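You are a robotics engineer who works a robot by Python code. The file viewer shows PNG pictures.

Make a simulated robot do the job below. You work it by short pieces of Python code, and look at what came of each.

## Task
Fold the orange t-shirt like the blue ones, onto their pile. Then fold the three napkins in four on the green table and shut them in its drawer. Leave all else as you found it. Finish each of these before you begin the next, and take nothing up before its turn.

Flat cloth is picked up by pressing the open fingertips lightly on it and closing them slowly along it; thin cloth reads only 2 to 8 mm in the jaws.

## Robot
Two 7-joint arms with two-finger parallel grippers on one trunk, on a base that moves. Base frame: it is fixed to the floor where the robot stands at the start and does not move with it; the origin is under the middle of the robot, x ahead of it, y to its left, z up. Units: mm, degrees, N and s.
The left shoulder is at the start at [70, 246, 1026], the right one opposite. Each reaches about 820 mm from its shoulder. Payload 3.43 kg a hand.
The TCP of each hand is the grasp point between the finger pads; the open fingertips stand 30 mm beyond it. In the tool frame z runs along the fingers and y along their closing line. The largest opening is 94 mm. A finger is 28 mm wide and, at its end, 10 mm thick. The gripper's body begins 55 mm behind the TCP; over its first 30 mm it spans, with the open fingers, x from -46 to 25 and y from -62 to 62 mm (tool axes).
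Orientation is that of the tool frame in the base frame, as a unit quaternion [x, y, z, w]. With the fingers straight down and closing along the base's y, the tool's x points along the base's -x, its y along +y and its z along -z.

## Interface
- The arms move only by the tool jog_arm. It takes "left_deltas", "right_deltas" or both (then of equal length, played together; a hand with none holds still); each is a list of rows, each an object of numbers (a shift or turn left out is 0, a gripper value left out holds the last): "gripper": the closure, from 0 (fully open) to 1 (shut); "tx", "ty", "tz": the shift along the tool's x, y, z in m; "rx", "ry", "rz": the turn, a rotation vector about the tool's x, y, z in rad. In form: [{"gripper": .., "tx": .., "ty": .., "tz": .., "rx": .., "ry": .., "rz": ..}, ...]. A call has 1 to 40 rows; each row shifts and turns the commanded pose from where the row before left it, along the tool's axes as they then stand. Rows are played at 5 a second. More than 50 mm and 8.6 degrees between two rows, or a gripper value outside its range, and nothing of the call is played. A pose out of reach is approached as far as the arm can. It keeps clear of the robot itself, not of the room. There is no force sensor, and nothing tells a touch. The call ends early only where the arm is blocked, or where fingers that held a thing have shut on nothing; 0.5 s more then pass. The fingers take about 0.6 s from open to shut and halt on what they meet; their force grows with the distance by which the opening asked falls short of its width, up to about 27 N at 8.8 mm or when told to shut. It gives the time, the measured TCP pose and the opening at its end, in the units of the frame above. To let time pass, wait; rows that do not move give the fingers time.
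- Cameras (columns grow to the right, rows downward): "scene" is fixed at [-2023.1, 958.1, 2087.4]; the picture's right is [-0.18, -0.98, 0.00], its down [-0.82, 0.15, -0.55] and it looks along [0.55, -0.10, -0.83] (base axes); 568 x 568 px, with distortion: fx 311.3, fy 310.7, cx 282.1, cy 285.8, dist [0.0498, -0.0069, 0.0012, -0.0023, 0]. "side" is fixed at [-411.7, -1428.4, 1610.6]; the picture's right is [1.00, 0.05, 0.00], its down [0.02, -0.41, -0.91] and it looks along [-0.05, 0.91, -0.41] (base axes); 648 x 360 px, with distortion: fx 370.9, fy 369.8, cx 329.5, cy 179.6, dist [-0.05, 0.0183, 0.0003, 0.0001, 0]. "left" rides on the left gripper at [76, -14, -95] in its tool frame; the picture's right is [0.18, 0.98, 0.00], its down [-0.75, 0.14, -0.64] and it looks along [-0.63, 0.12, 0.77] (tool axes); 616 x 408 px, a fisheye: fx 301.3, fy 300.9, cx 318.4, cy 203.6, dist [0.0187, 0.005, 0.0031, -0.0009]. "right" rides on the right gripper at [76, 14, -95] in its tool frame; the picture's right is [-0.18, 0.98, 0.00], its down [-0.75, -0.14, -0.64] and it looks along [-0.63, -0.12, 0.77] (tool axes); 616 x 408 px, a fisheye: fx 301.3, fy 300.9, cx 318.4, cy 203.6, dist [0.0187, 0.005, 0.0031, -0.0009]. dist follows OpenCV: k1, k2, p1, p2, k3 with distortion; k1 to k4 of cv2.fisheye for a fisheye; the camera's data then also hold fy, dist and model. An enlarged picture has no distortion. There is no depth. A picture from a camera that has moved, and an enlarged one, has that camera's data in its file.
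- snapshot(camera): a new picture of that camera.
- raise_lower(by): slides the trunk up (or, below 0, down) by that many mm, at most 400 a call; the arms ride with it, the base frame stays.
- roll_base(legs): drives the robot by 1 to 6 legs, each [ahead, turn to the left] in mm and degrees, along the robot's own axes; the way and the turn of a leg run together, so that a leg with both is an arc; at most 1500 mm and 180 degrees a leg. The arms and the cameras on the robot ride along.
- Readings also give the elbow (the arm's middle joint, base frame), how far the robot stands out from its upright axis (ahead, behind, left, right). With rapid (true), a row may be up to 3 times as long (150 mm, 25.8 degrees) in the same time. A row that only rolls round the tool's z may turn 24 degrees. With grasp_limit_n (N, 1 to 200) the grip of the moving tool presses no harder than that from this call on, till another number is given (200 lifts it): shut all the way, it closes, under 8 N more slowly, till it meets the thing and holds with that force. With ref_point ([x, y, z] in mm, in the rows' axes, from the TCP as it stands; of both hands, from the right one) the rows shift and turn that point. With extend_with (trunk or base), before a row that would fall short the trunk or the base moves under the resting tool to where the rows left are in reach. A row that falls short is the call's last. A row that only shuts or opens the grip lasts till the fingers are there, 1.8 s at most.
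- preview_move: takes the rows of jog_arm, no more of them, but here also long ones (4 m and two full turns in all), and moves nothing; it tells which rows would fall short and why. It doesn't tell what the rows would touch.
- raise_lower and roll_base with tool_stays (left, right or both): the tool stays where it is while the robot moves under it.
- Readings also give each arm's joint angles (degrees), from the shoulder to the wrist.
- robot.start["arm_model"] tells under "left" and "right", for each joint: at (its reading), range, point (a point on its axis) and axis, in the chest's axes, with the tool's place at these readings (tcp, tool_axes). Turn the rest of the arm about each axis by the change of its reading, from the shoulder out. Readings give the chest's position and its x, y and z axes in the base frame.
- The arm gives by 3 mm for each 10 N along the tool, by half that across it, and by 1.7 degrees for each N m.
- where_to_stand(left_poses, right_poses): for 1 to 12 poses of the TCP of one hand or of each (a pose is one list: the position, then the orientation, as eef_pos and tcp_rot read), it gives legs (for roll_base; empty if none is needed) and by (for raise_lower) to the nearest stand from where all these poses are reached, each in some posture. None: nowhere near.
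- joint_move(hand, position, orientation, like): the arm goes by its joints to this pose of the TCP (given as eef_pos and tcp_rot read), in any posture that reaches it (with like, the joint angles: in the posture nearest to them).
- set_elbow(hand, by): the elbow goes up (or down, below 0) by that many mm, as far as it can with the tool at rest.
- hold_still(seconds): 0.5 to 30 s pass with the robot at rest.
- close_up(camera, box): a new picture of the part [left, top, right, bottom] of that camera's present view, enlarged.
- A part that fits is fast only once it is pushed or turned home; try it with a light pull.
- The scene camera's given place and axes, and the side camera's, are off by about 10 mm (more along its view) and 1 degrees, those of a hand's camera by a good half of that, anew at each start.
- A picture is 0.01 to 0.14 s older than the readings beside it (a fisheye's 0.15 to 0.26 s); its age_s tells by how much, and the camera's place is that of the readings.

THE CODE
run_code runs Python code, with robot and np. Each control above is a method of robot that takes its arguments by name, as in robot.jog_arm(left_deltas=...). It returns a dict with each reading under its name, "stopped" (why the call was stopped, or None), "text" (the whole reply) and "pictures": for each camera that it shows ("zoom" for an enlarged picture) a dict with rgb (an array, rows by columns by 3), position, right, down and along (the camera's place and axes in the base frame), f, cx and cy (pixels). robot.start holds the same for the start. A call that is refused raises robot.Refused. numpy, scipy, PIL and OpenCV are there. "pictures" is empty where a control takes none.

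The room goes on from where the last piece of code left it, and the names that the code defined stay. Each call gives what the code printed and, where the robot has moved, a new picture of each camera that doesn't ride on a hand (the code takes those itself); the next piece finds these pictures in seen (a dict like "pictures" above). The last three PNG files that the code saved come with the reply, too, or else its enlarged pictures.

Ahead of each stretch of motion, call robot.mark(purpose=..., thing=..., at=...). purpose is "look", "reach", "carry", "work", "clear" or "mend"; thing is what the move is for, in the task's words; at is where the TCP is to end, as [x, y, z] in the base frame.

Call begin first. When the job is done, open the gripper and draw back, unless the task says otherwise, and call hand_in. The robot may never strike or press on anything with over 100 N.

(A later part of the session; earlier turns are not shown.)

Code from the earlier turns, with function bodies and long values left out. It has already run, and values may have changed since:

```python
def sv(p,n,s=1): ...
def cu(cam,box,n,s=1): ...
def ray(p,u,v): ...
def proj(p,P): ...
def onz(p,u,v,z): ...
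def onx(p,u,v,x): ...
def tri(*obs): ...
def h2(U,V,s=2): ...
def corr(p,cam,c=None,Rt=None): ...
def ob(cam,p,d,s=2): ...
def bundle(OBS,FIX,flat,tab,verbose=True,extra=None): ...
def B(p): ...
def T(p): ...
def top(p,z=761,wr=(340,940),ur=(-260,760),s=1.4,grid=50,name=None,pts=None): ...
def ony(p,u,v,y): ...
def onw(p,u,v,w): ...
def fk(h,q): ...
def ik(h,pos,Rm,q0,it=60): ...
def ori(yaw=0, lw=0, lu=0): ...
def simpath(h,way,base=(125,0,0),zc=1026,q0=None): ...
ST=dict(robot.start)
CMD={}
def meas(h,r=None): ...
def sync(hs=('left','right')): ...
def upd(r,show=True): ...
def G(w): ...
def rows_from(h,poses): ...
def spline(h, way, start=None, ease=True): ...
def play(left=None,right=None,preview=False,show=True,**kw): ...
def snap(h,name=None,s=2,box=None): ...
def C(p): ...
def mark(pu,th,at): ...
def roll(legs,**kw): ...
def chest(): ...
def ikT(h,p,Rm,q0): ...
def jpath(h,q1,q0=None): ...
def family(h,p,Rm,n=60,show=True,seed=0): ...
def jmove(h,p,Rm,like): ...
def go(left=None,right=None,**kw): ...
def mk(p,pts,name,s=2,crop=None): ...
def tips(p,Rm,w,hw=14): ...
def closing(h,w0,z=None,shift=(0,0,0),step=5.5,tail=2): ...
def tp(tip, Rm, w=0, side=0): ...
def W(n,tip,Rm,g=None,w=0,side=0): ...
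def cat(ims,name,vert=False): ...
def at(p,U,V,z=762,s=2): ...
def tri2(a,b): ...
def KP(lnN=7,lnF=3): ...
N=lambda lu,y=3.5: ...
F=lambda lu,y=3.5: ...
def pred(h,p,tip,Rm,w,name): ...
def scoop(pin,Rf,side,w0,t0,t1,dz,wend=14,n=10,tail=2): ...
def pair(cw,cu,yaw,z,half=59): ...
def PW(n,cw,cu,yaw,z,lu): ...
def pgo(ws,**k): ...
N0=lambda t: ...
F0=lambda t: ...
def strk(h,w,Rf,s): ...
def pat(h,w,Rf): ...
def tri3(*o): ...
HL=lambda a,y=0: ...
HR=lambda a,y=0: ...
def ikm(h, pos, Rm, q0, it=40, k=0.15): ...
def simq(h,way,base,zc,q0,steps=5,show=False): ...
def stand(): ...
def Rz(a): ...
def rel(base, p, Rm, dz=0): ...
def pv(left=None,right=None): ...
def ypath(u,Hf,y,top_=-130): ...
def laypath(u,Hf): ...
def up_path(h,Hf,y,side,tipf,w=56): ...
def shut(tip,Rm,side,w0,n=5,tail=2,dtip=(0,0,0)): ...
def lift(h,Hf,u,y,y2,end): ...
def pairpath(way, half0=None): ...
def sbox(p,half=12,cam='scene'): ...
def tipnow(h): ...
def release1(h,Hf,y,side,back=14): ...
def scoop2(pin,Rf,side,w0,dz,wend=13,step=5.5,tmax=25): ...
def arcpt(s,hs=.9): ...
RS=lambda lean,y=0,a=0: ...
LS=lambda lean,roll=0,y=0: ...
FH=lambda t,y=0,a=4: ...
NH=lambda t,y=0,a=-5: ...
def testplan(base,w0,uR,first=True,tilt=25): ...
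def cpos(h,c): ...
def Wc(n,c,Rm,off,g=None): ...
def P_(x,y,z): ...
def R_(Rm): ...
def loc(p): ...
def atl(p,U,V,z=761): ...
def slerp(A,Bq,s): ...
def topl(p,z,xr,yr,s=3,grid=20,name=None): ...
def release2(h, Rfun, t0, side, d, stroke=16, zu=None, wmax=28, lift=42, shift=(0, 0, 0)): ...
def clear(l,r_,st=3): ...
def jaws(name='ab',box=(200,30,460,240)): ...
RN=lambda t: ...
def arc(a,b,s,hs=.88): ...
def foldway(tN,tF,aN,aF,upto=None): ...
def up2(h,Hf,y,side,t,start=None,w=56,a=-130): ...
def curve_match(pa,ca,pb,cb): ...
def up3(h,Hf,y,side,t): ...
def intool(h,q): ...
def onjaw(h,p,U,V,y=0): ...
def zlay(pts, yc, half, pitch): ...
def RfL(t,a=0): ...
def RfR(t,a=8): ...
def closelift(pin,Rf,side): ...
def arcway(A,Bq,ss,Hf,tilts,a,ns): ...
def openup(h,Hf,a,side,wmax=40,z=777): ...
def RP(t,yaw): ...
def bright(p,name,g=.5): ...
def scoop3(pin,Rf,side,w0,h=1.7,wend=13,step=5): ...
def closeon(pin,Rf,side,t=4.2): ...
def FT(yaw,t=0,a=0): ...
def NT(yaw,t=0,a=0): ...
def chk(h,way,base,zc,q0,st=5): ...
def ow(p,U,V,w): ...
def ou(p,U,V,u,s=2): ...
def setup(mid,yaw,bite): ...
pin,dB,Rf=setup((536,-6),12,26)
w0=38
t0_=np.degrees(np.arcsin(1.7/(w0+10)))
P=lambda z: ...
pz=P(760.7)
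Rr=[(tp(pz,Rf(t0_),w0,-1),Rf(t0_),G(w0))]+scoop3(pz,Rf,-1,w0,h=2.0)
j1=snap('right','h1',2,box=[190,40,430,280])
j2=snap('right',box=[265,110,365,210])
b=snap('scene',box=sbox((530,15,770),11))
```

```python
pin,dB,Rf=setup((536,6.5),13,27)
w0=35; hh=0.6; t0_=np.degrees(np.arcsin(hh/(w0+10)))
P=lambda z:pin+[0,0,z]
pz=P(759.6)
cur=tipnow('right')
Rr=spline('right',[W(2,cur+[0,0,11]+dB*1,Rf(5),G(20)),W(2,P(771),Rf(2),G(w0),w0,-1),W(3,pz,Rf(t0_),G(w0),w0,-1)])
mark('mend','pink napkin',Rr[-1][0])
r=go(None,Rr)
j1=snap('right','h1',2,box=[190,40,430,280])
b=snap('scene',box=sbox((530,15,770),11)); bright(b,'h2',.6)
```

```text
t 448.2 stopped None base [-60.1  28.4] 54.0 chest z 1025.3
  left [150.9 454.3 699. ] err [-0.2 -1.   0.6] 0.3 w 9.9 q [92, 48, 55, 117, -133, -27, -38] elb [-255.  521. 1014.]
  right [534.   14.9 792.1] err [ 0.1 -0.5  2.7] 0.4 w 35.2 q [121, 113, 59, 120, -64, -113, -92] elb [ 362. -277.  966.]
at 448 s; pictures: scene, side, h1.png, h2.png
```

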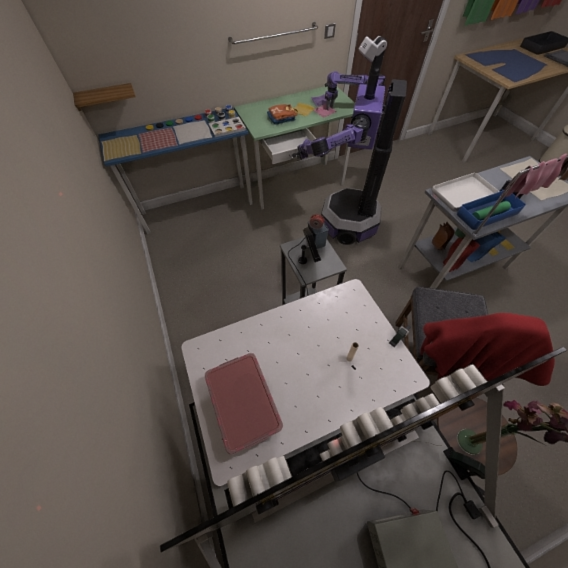

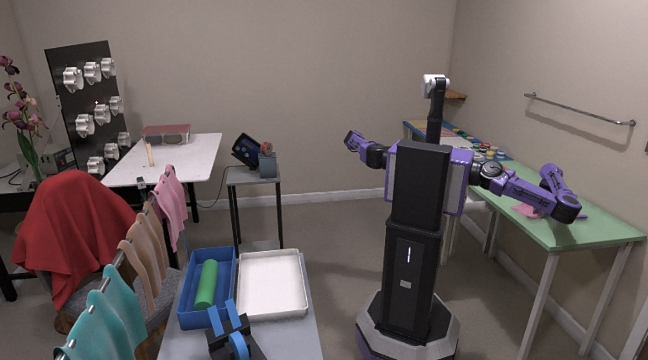

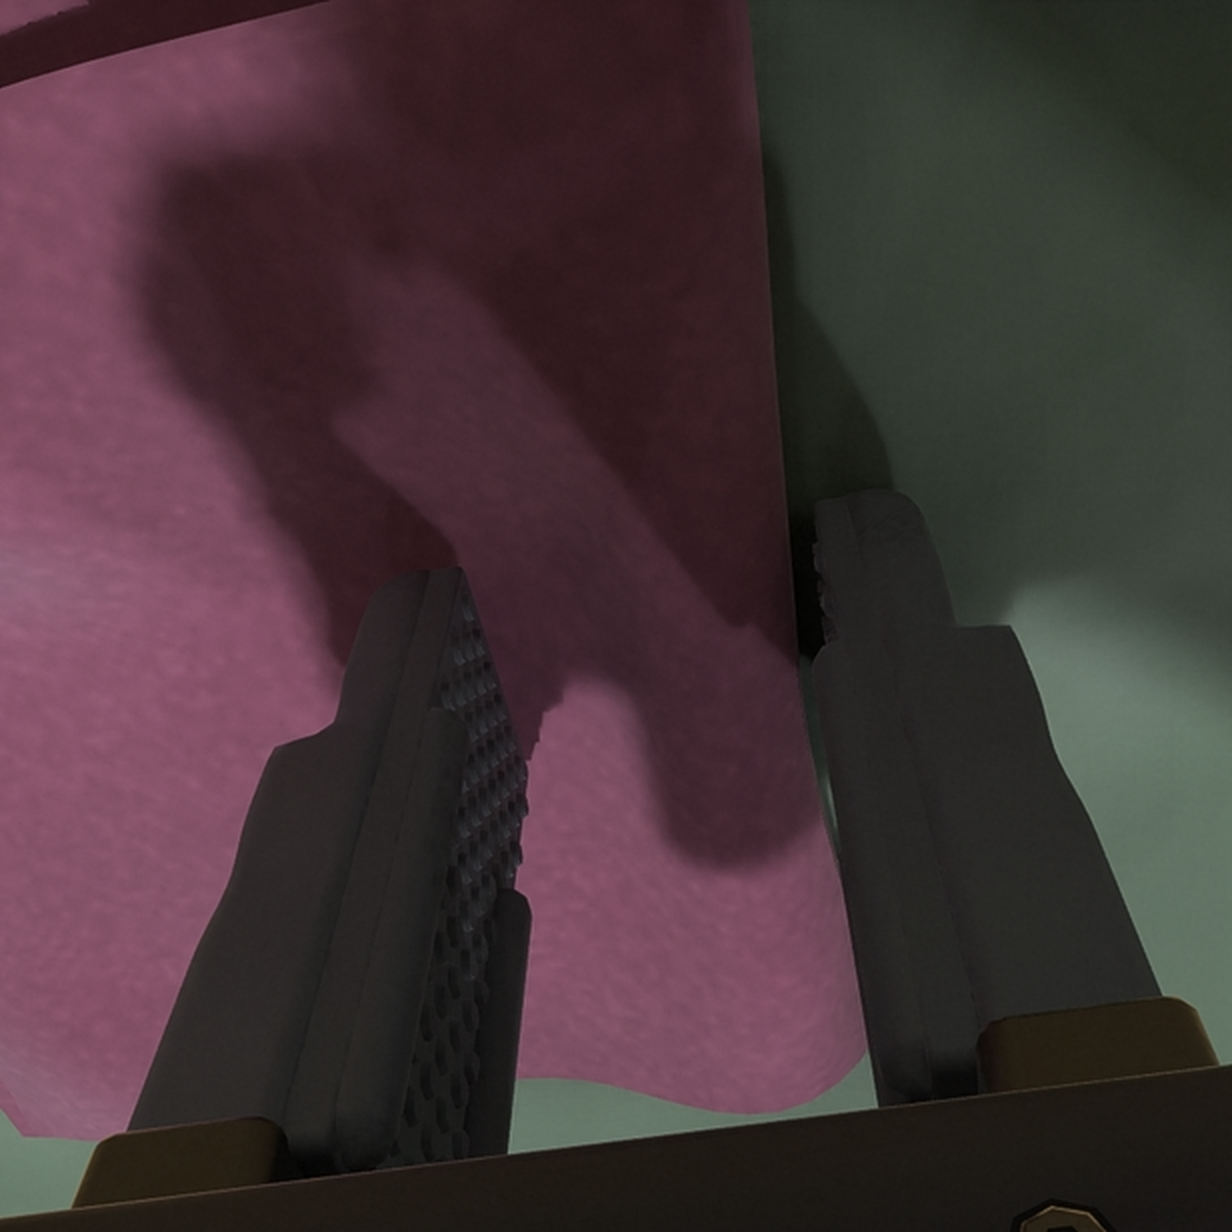

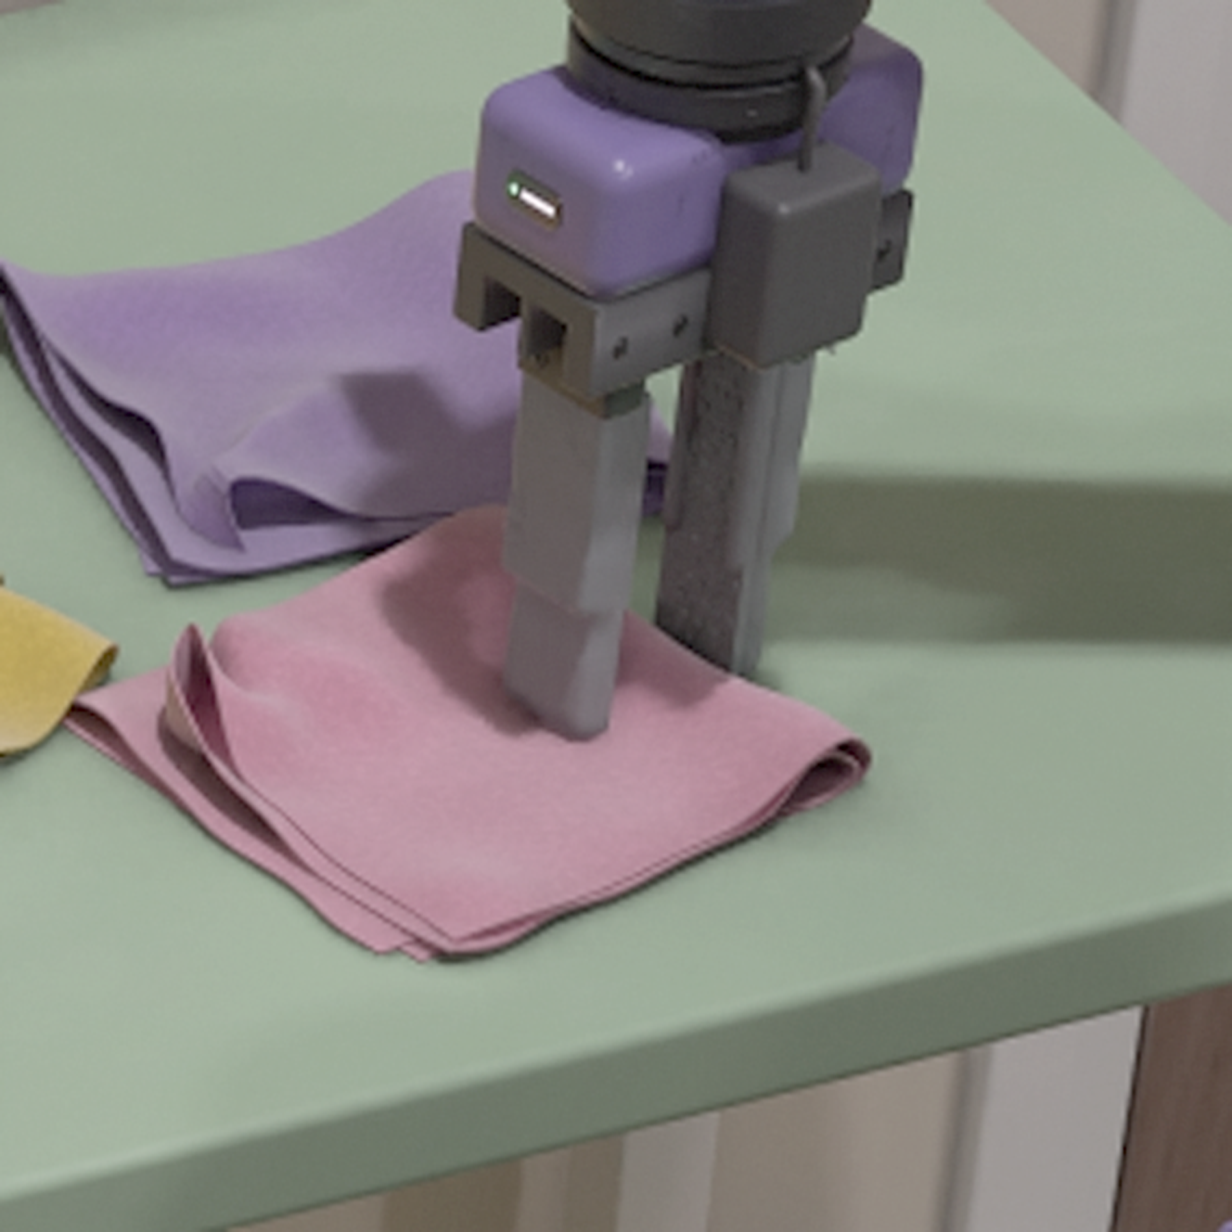

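```python
mark('reach','pink napkin',tp(pz,Rf(2),13,-1))
Rr=scoop3(pz,Rf,-1,w0,h=0.7,wend=15,step=4)
r=go(None,Rr)
j1=snap('right','h1',2,box=[190,40,430,280])
b=snap('scene',box=sbox((530,15,770),11)); bright(b,'h2',.6)
```

```text
t 449.7 stopped None base [-60.1  28.4] 54.0 chest z 1025.2
  left [150.8 454.3 699. ] err [-0.3 -1.   0.6] 0.4 w 9.9 q [92, 48, 55, 117, -133, -27, -38] elb [-255.  521. 1014.]
  right [531.9  24.1 792. ] err [ 0.1 -0.6  2.6] 0.3 w 15.4 q [121, 112, 58, 120, -63, -112, -91] elb [ 367. -273.  969.]
at 450 s; pictures: scene, side, h1.png, h2.png
```

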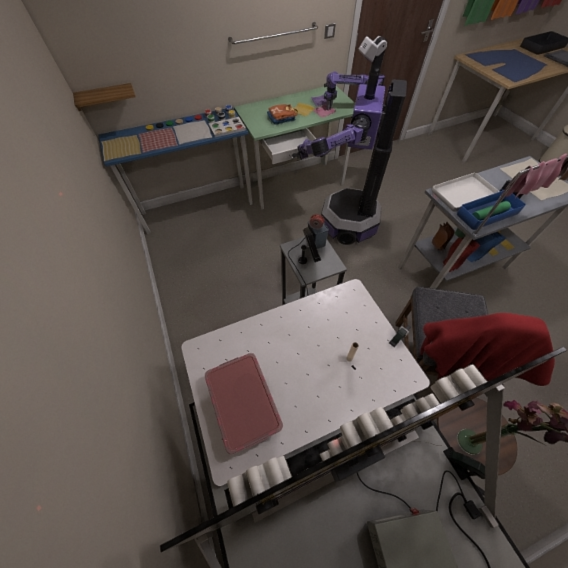

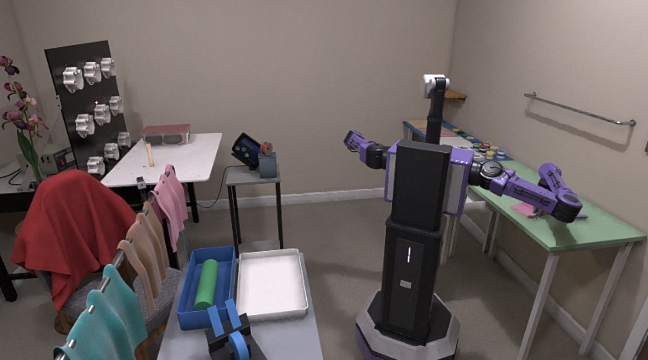

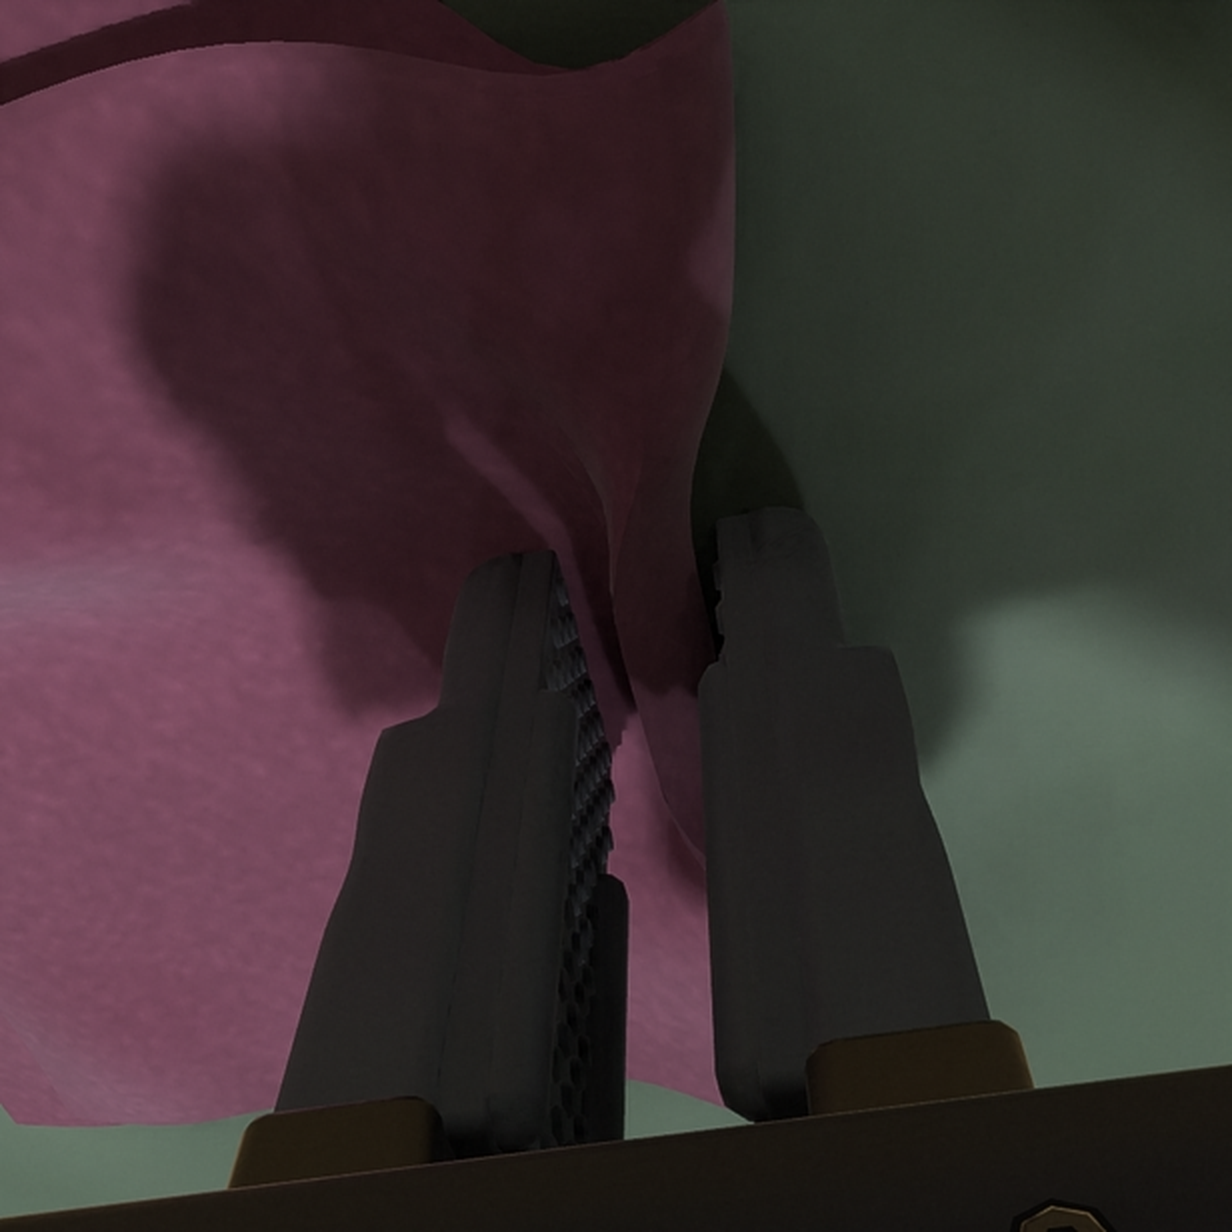

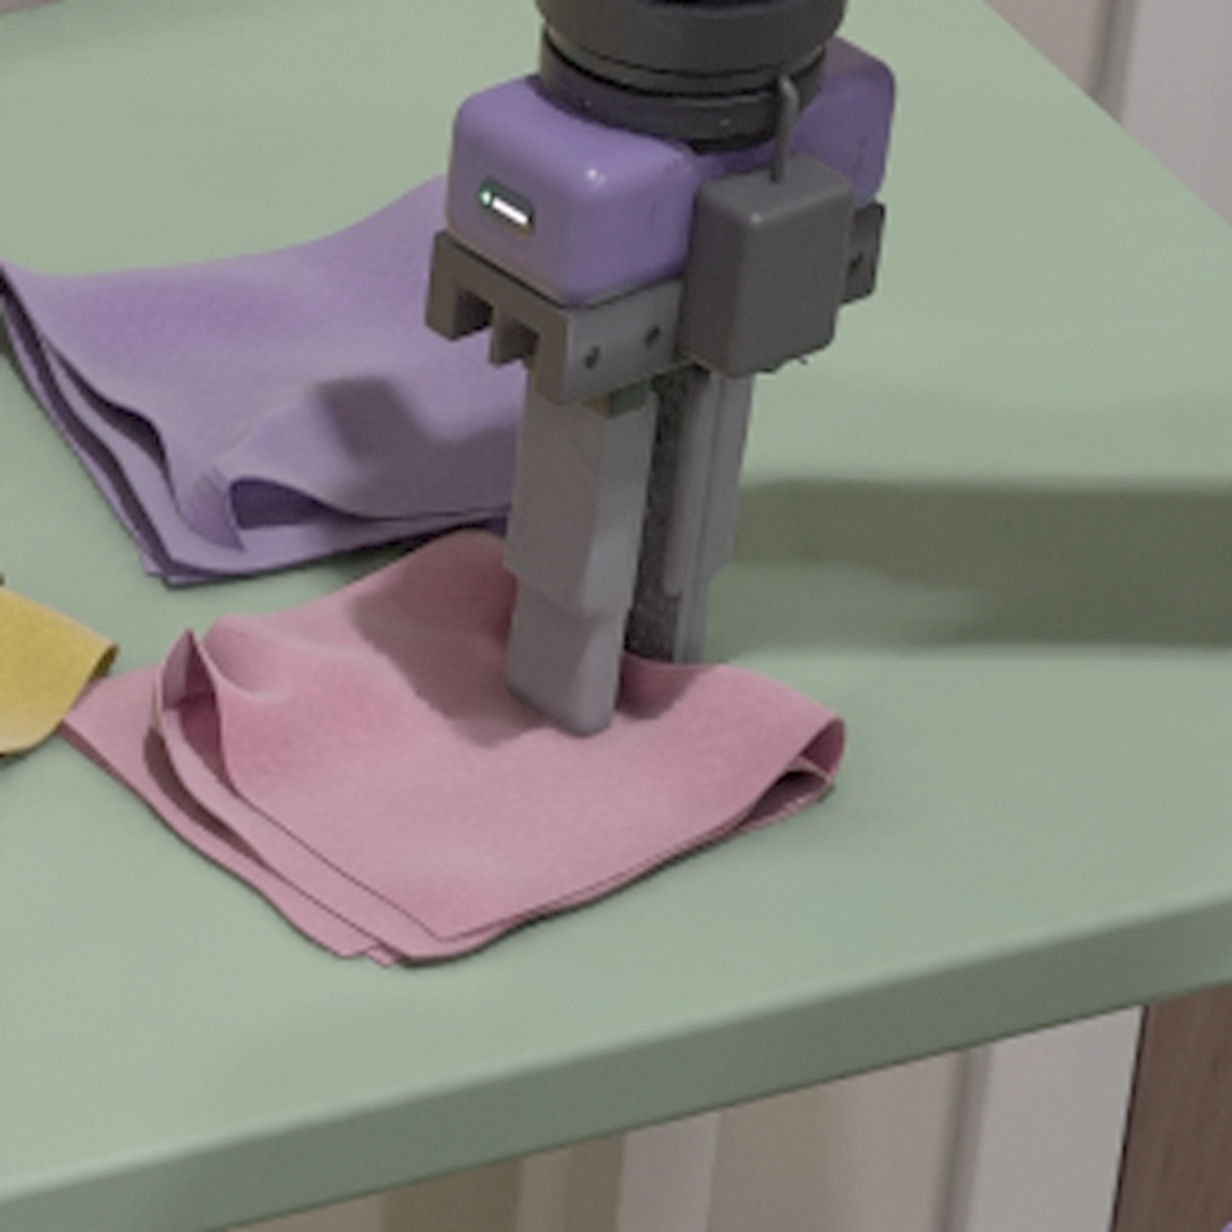

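```python
Rr=[(tp(pz,Rf(1.8),10,-1),Rf(1.8),G(9))]+closeon(pz,Rf,-1,t=2.0)
r=go(None,Rr)
mark('carry','pink napkin',(515,45,845))
c0=tipnow('right')
Rr=spline('right',[W(6,c0+[-10,14,52],FT(12,-8))])
r=go(None,Rr)
j1=snap('right','h1',2)
b=snap('scene',box=sbox((530,45,790),12)); bright(b,'h2',.6)
z1=snap('side','h3',2,box=[500,185,570,225])
```

```text
t 450.7 stopped None base [-60.1  28.4] 54.0 chest z 1025.1
  left [150.7 454.4 699.1] err [-0.4 -0.9  0.7] 0.4 w 9.9 q [92, 48, 55, 117, -133, -27, -38] elb [-255.  521. 1014.]
  right [530.6  29.6 792.2] err [ 0.  -0.3  1.7] 0.5 w 6.4 q [121, 110, 58, 120, -64, -111, -91] elb [ 371. -270.  971.]
t 452.3 stopped None base [-60.1  28.4] 54.0 chest z 1025.1
  left [151.1 454.4 699. ] err [-0.1 -0.9  0.6] 0.4 w 9.9 q [92, 48, 55, 117, -133, -27, -38] elb [-255.  521. 1014.]
  right [520.8  40.  842.9] err [-0.5 -0.8  0.7] 0.2 w 1.9 q [122, 112, 66, 122, -54, -116, -87] elb [ 365. -274.  969.]
at 452 s; pictures: scene, side, h1.png, h2.png, h3.png
```

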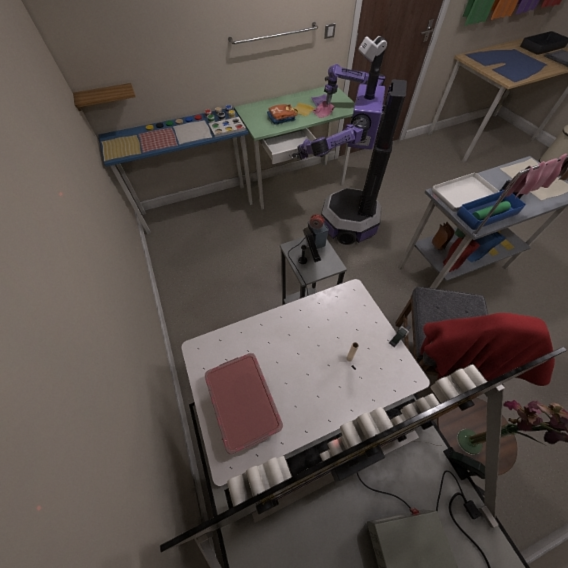

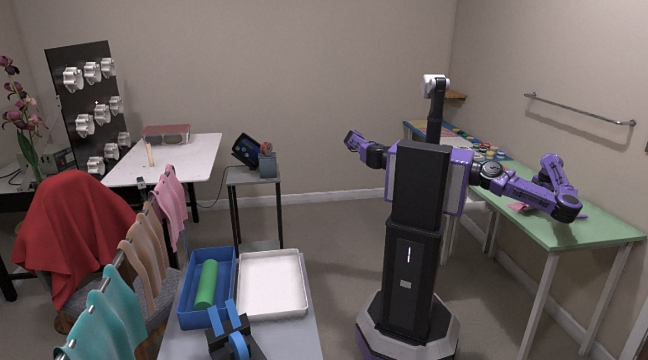

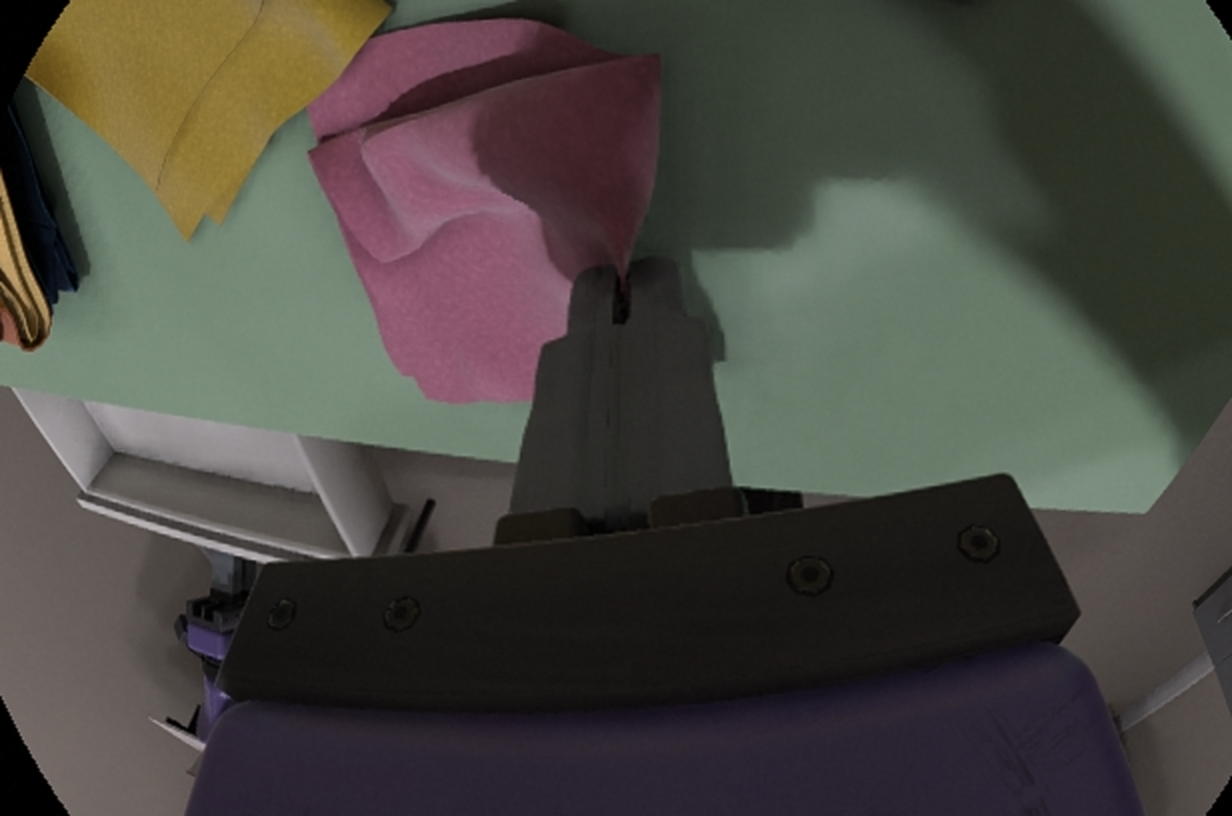

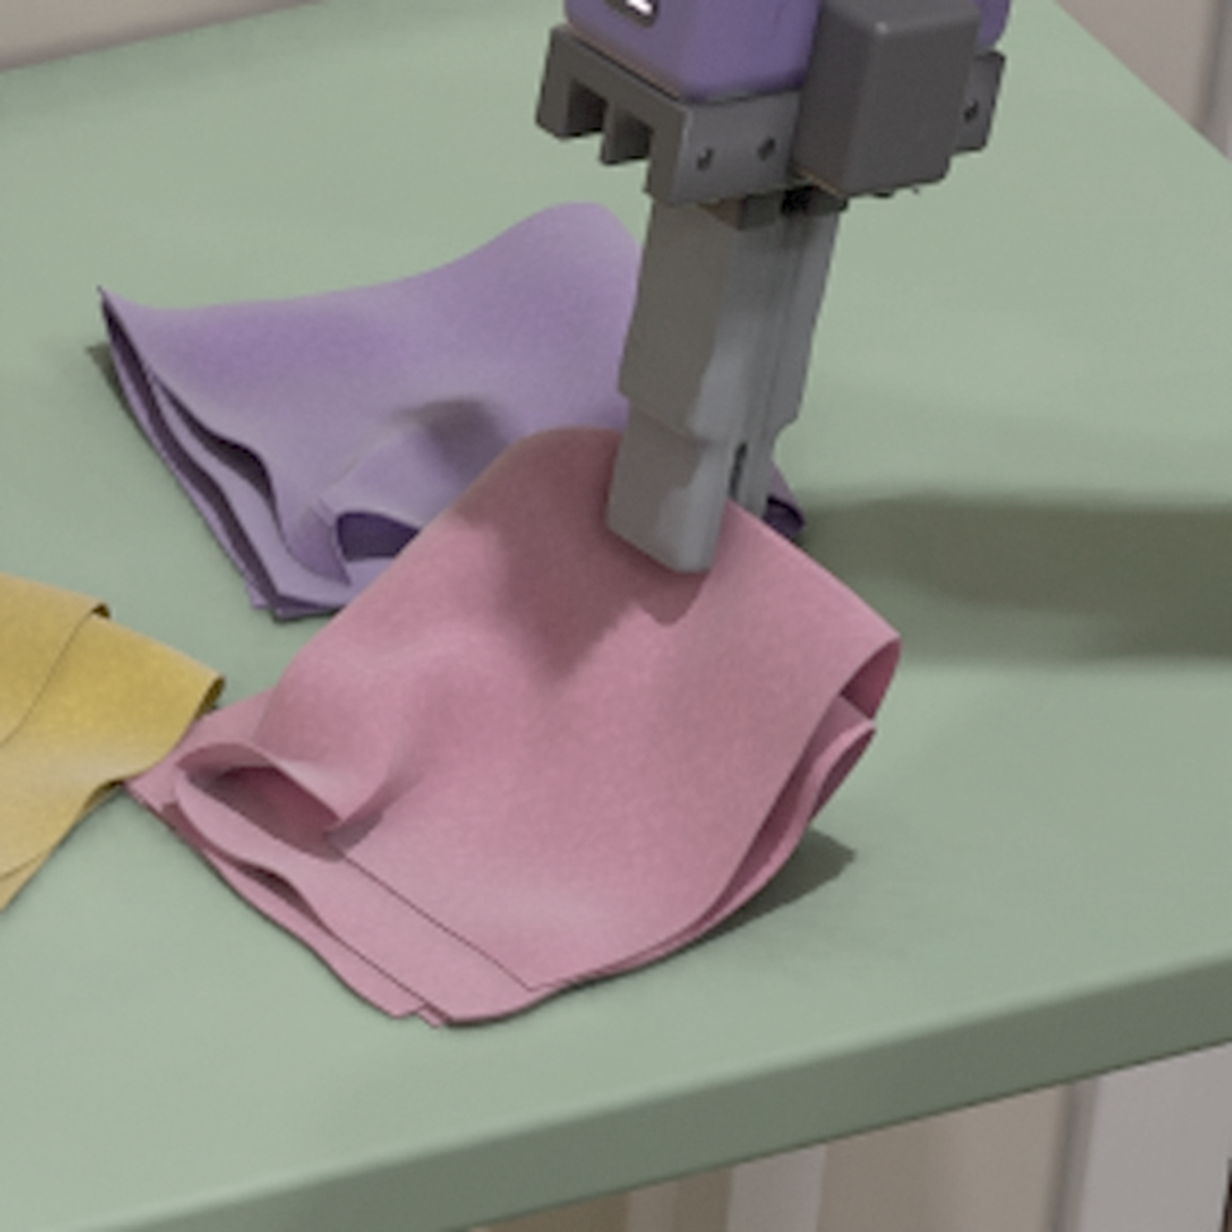

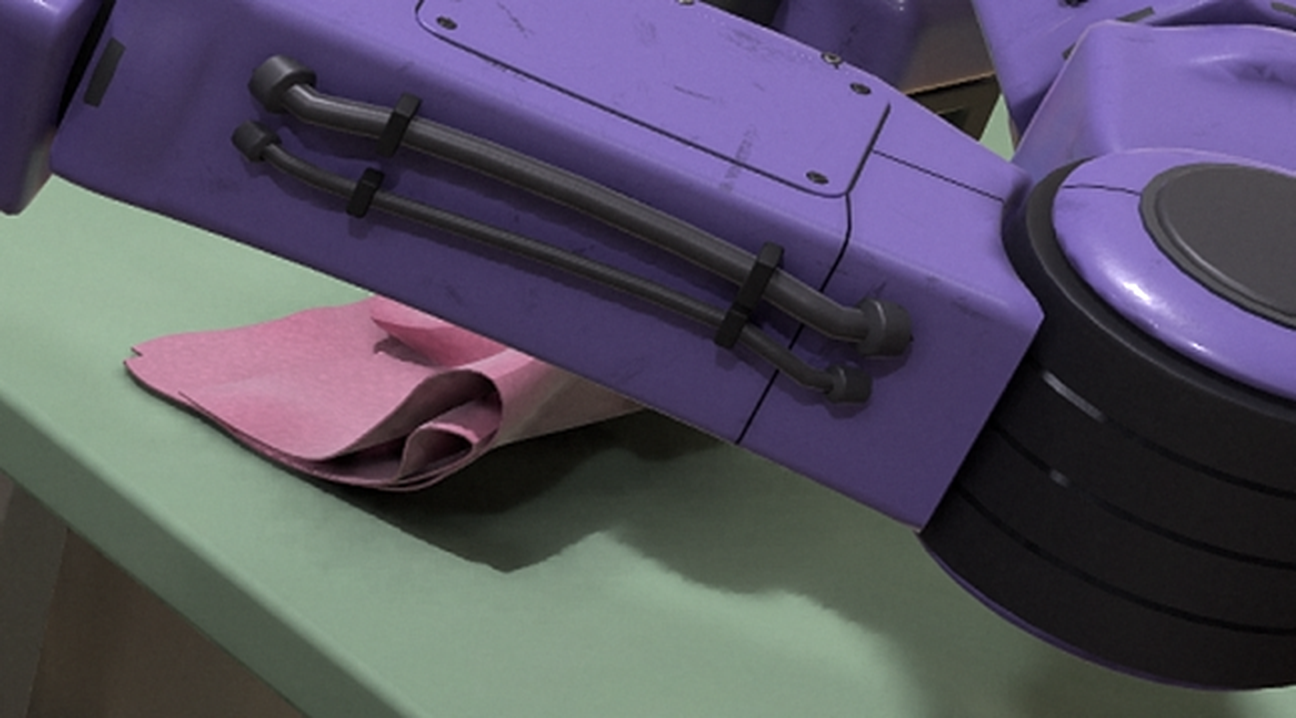

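```python
j2=snap('right',box=[265,90,365,190]); bright(j2,'h1',.5)
a=snap('left'); uv=proj(C(a),B(np.array([[520,45,800.]])))[0]; print(uv)
a=snap('left',box=[int(uv[0]-35),int(uv[1]-45),int(uv[0]+35),int(uv[1]+25)]); bright(a,'h2',.55)
z1=snap('side','h3',2,box=[515,198,551,218])
```

```text
[446.4 323.5]
at 452 s; pictures: h1.png, h2.png, h3.png
```

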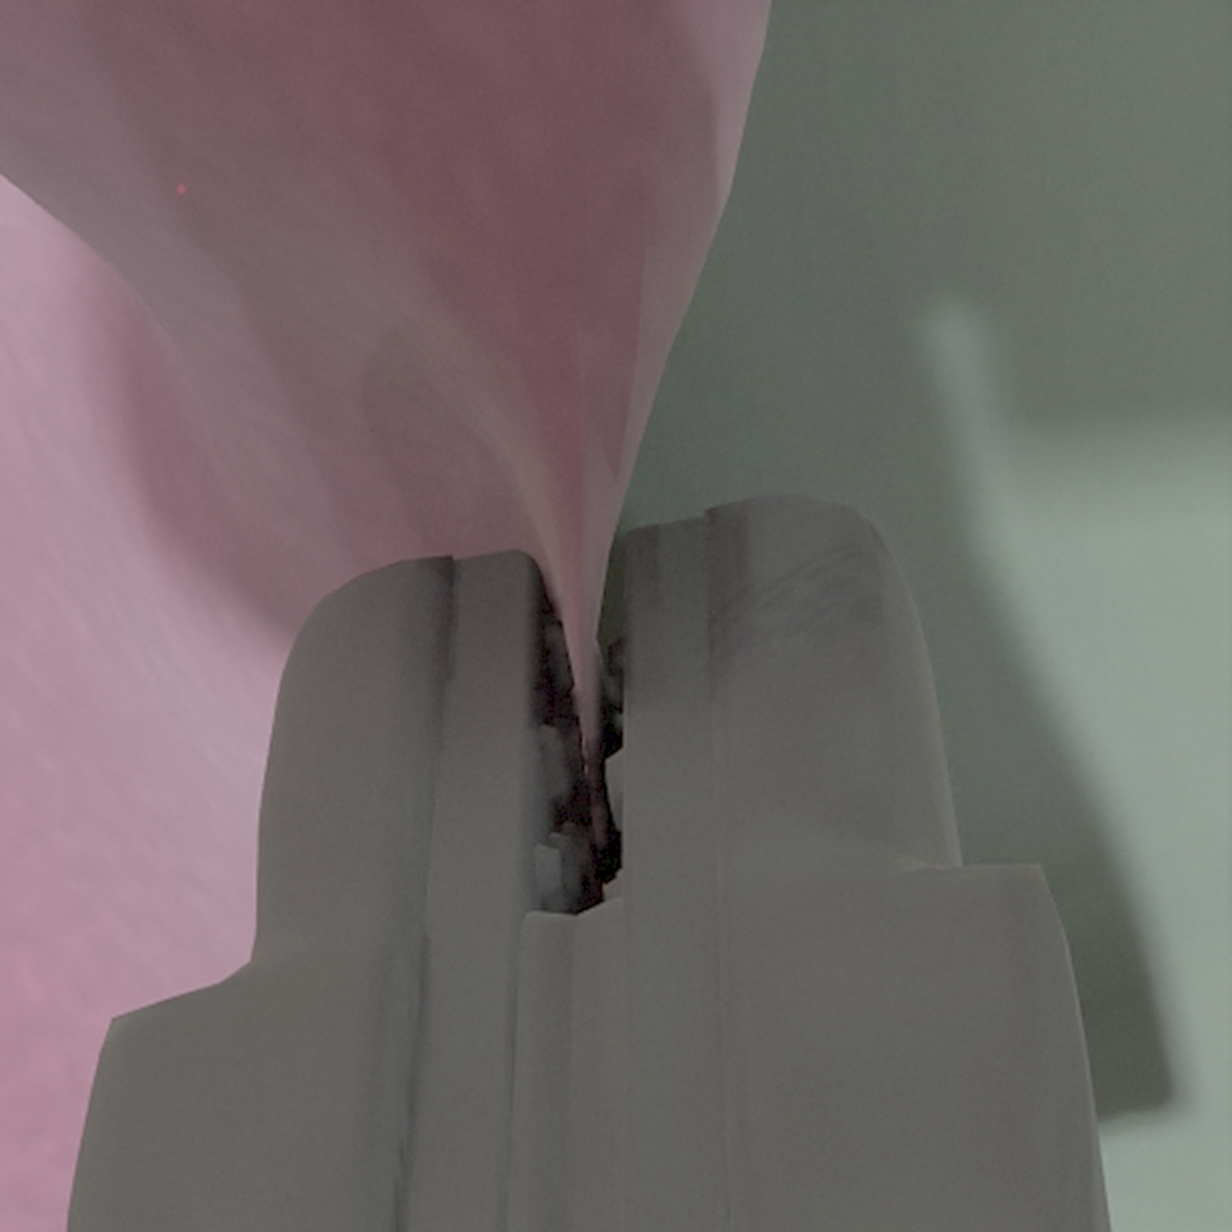

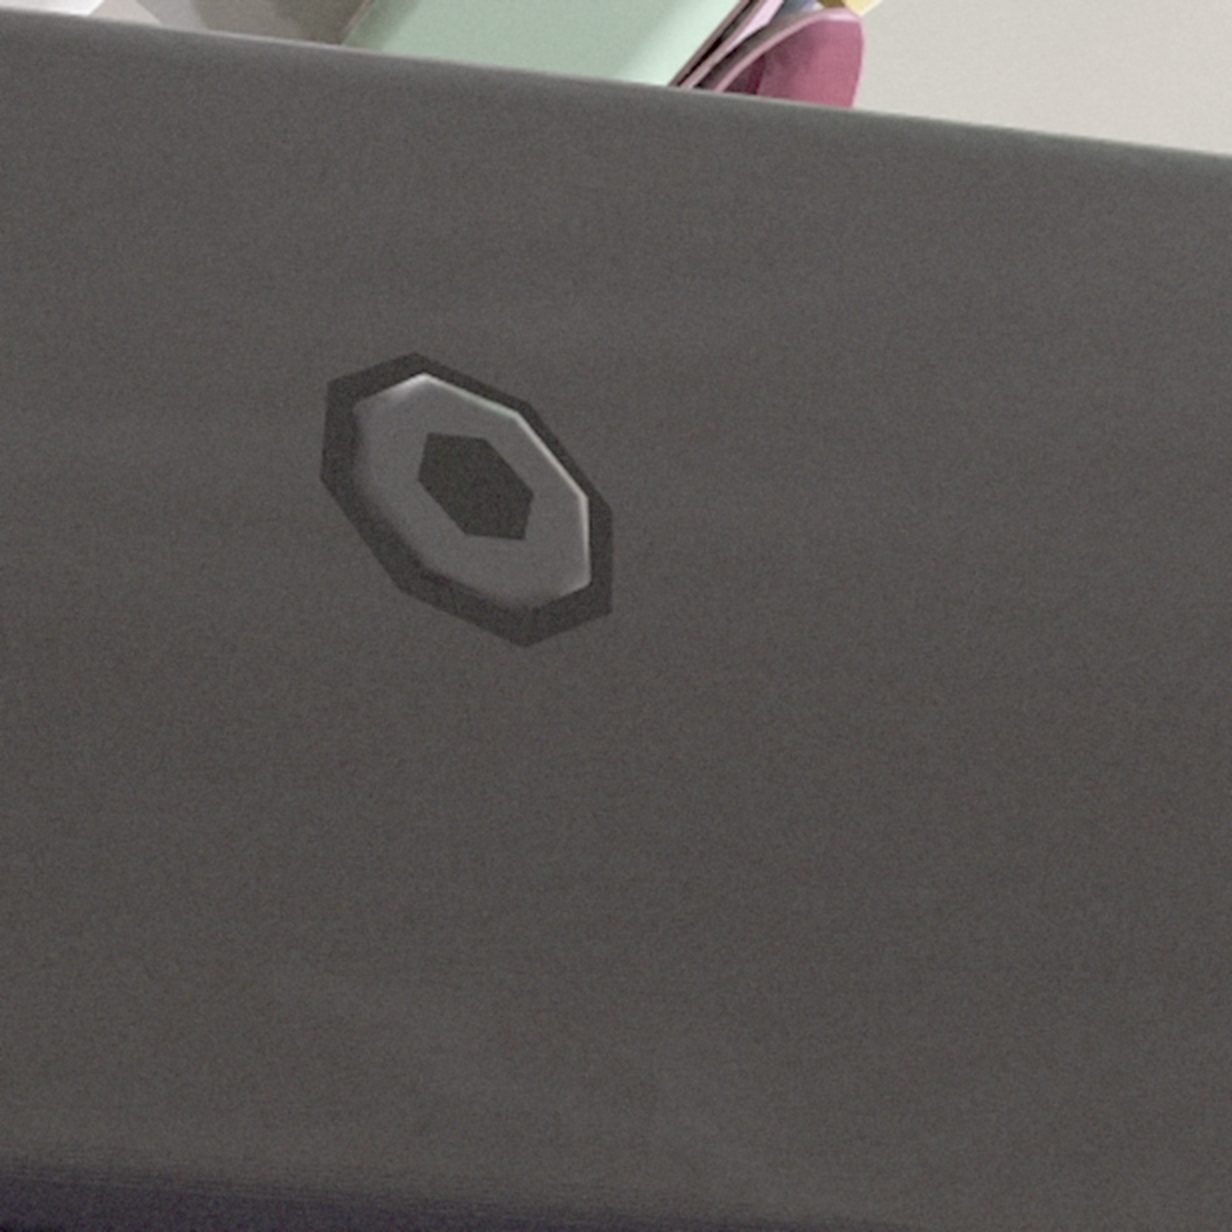

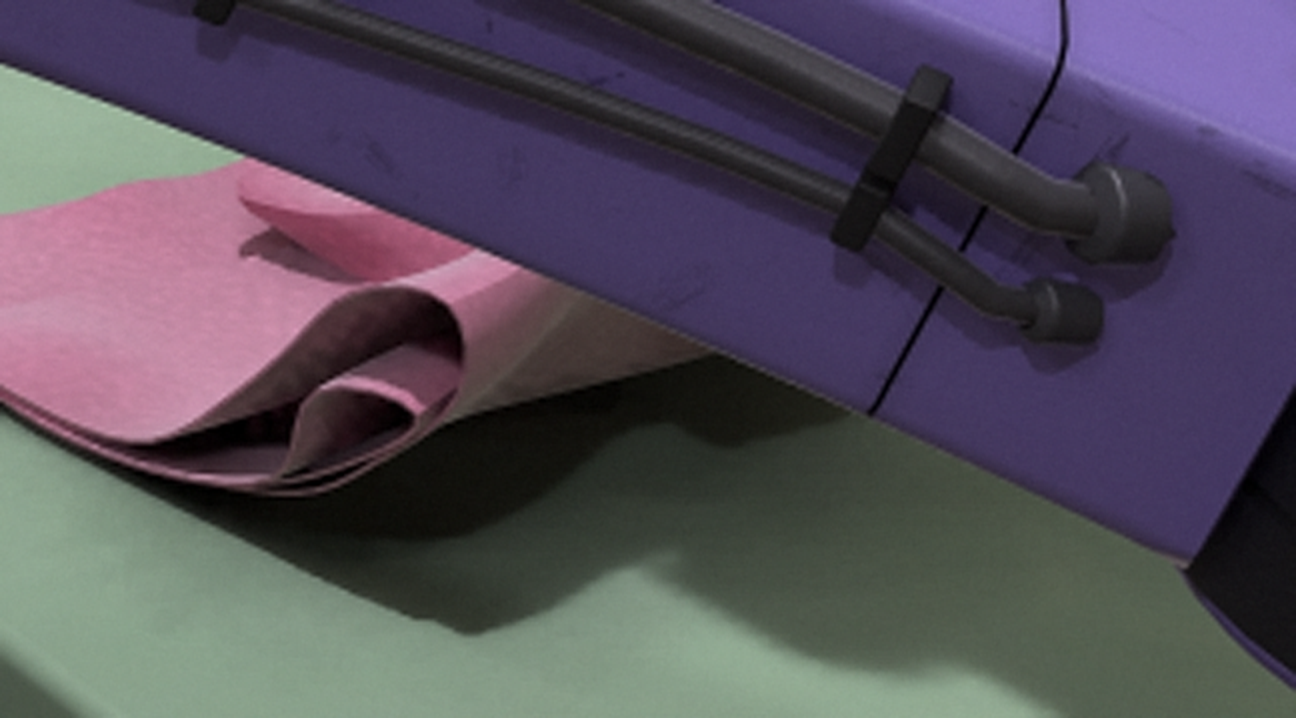

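```python
mark('look','pink napkin',CMD['right'][0])
r=robot.set_elbow(hand='right',by=100); upd(r)
z1=snap('side','h3',2,box=[508,190,562,220])
b=snap('scene',box=sbox((520,45,790),9)); bright(b,'h2',.6)
```

```text
t 454.0 stopped None base [-60.1  28.4] 54.0 chest z 1027.2
  left [151.6 454.4 699. ] err [ 0.4 -0.9  0.6] 0.4 w 9.9 q [91, 48, 56, 117, -133, -27, -38] elb [-255.  521. 1014.]
  right [521.1  40.4 842.3] err [-0.2 -0.4  0.1] 0.1 w 1.9 q [70, 111, 106, 122, -53, -93, -99] elb [ 365. -278. 1061.]
at 454 s; pictures: scene, side, h3.png, h2.png
```

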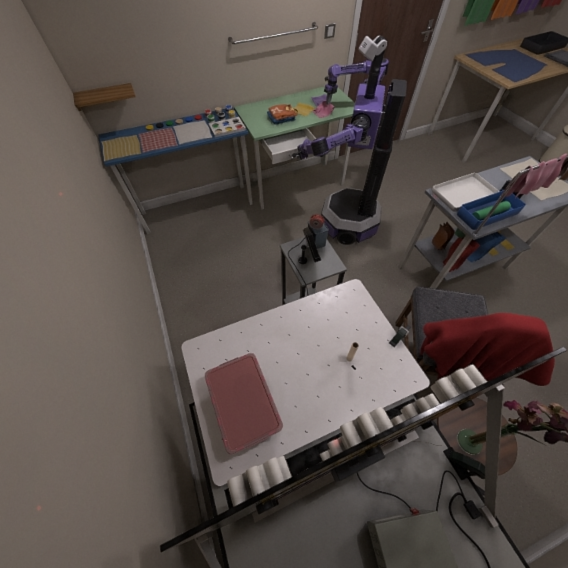

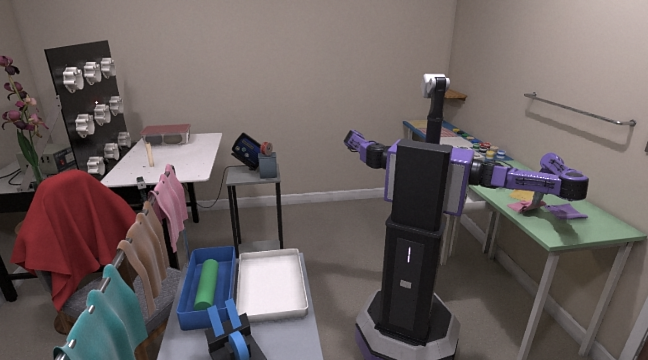

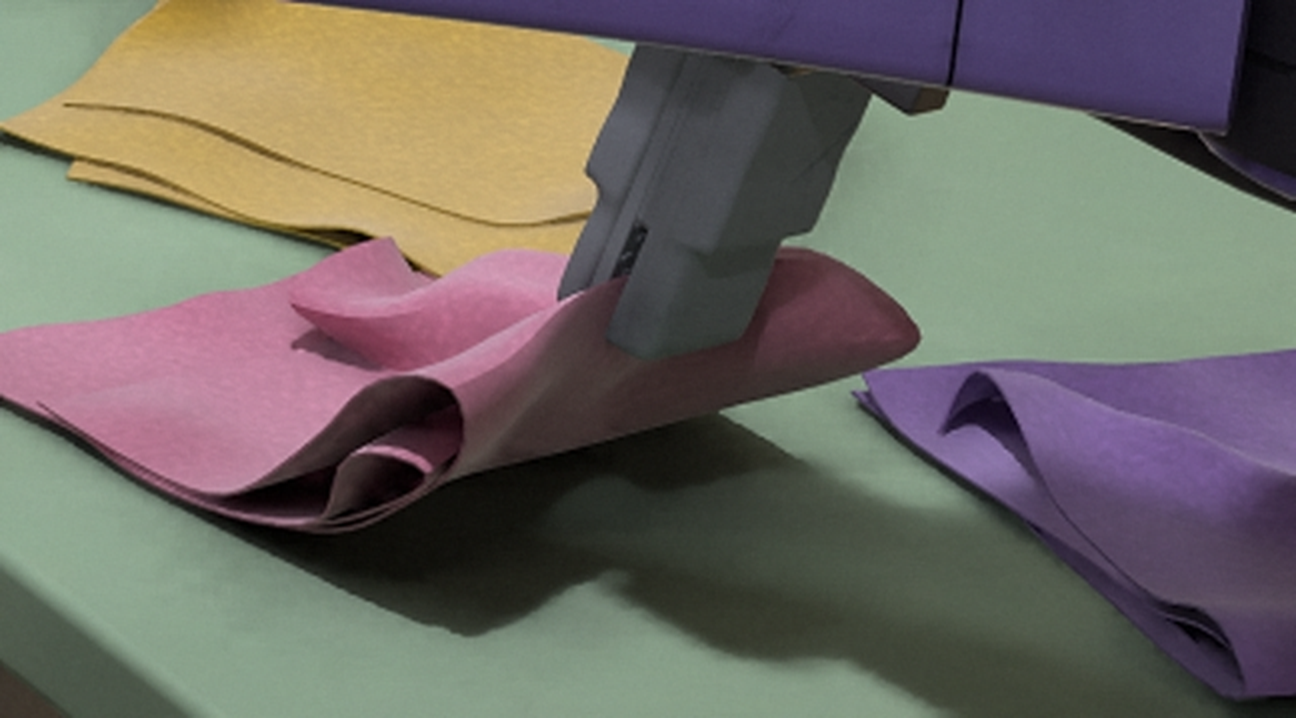

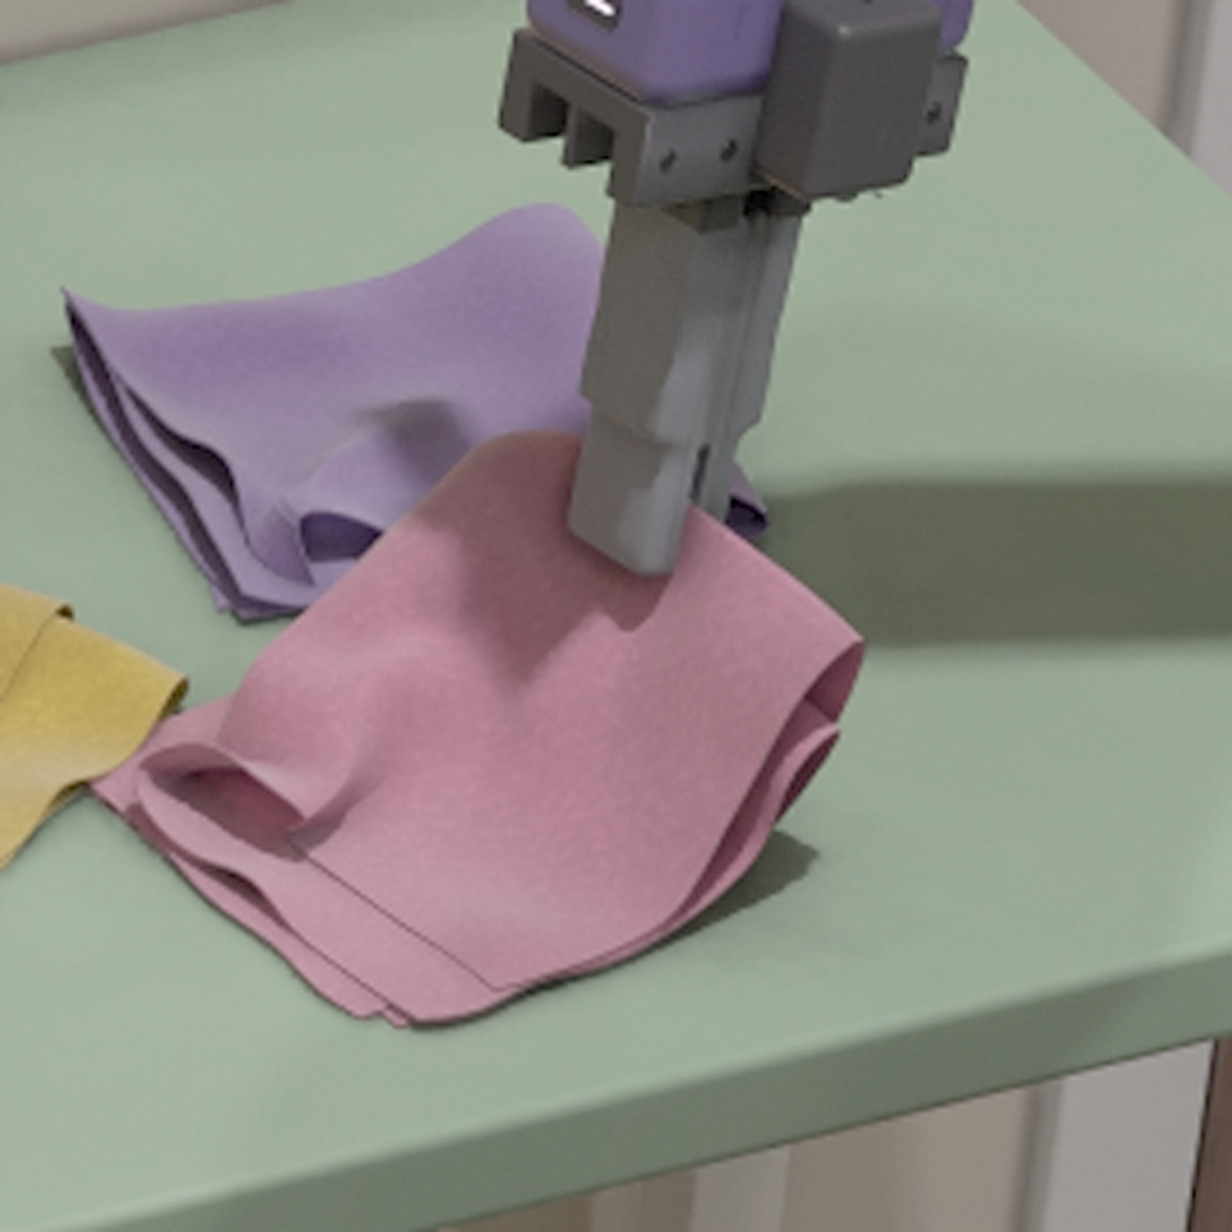

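```python
c0=tipnow('right'); print(c0)
d12=Rz(12)@np.array([0,1.,0])
land=np.array([525,19,0.])
Rr=spline('right',[W(4,c0-d12*13+[0,0,-22],FT(12,-9)),W(4,land+[0,0,764.5],FT(12,-8),1.0,2,-1)])
Rr+=spline('right',[W(2,land+[0,0,764],FT(12,0),G(16),16,-1),W(4,land+[0,0,763.5],FT(12,9),G(48),48,-1)],start=Rr[-1])
mark('mend','pink napkin',Rr[-1][0])
r=go(None,Rr)
j1=snap('right','h1',2)
z1=snap('side','h3',2,box=[508,194,562,224])
b=snap('scene',box=sbox((520,45,775),9)); bright(b,'h2',.6)
```

```text
[520.4  44.9 812.5]
t 457.3 stopped None base [-60.1  28.4] 54.0 chest z 1024.3
  left [151.1 454.4 699. ] err [-0.1 -0.9  0.6] 0.3 w 9.9 q [92, 48, 55, 117, -132, -27, -38] elb [-257.  522. 1014.]
  right [529.2  -0.5 797.5] err [ 0.3 -0.9  0.6] 0.4 w 47.7 q [61, 108, 107, 122, -62, -101, -91] elb [ 379. -266. 1062.]
at 457 s; pictures: scene, side, h1.png, h3.png, h2.png
```

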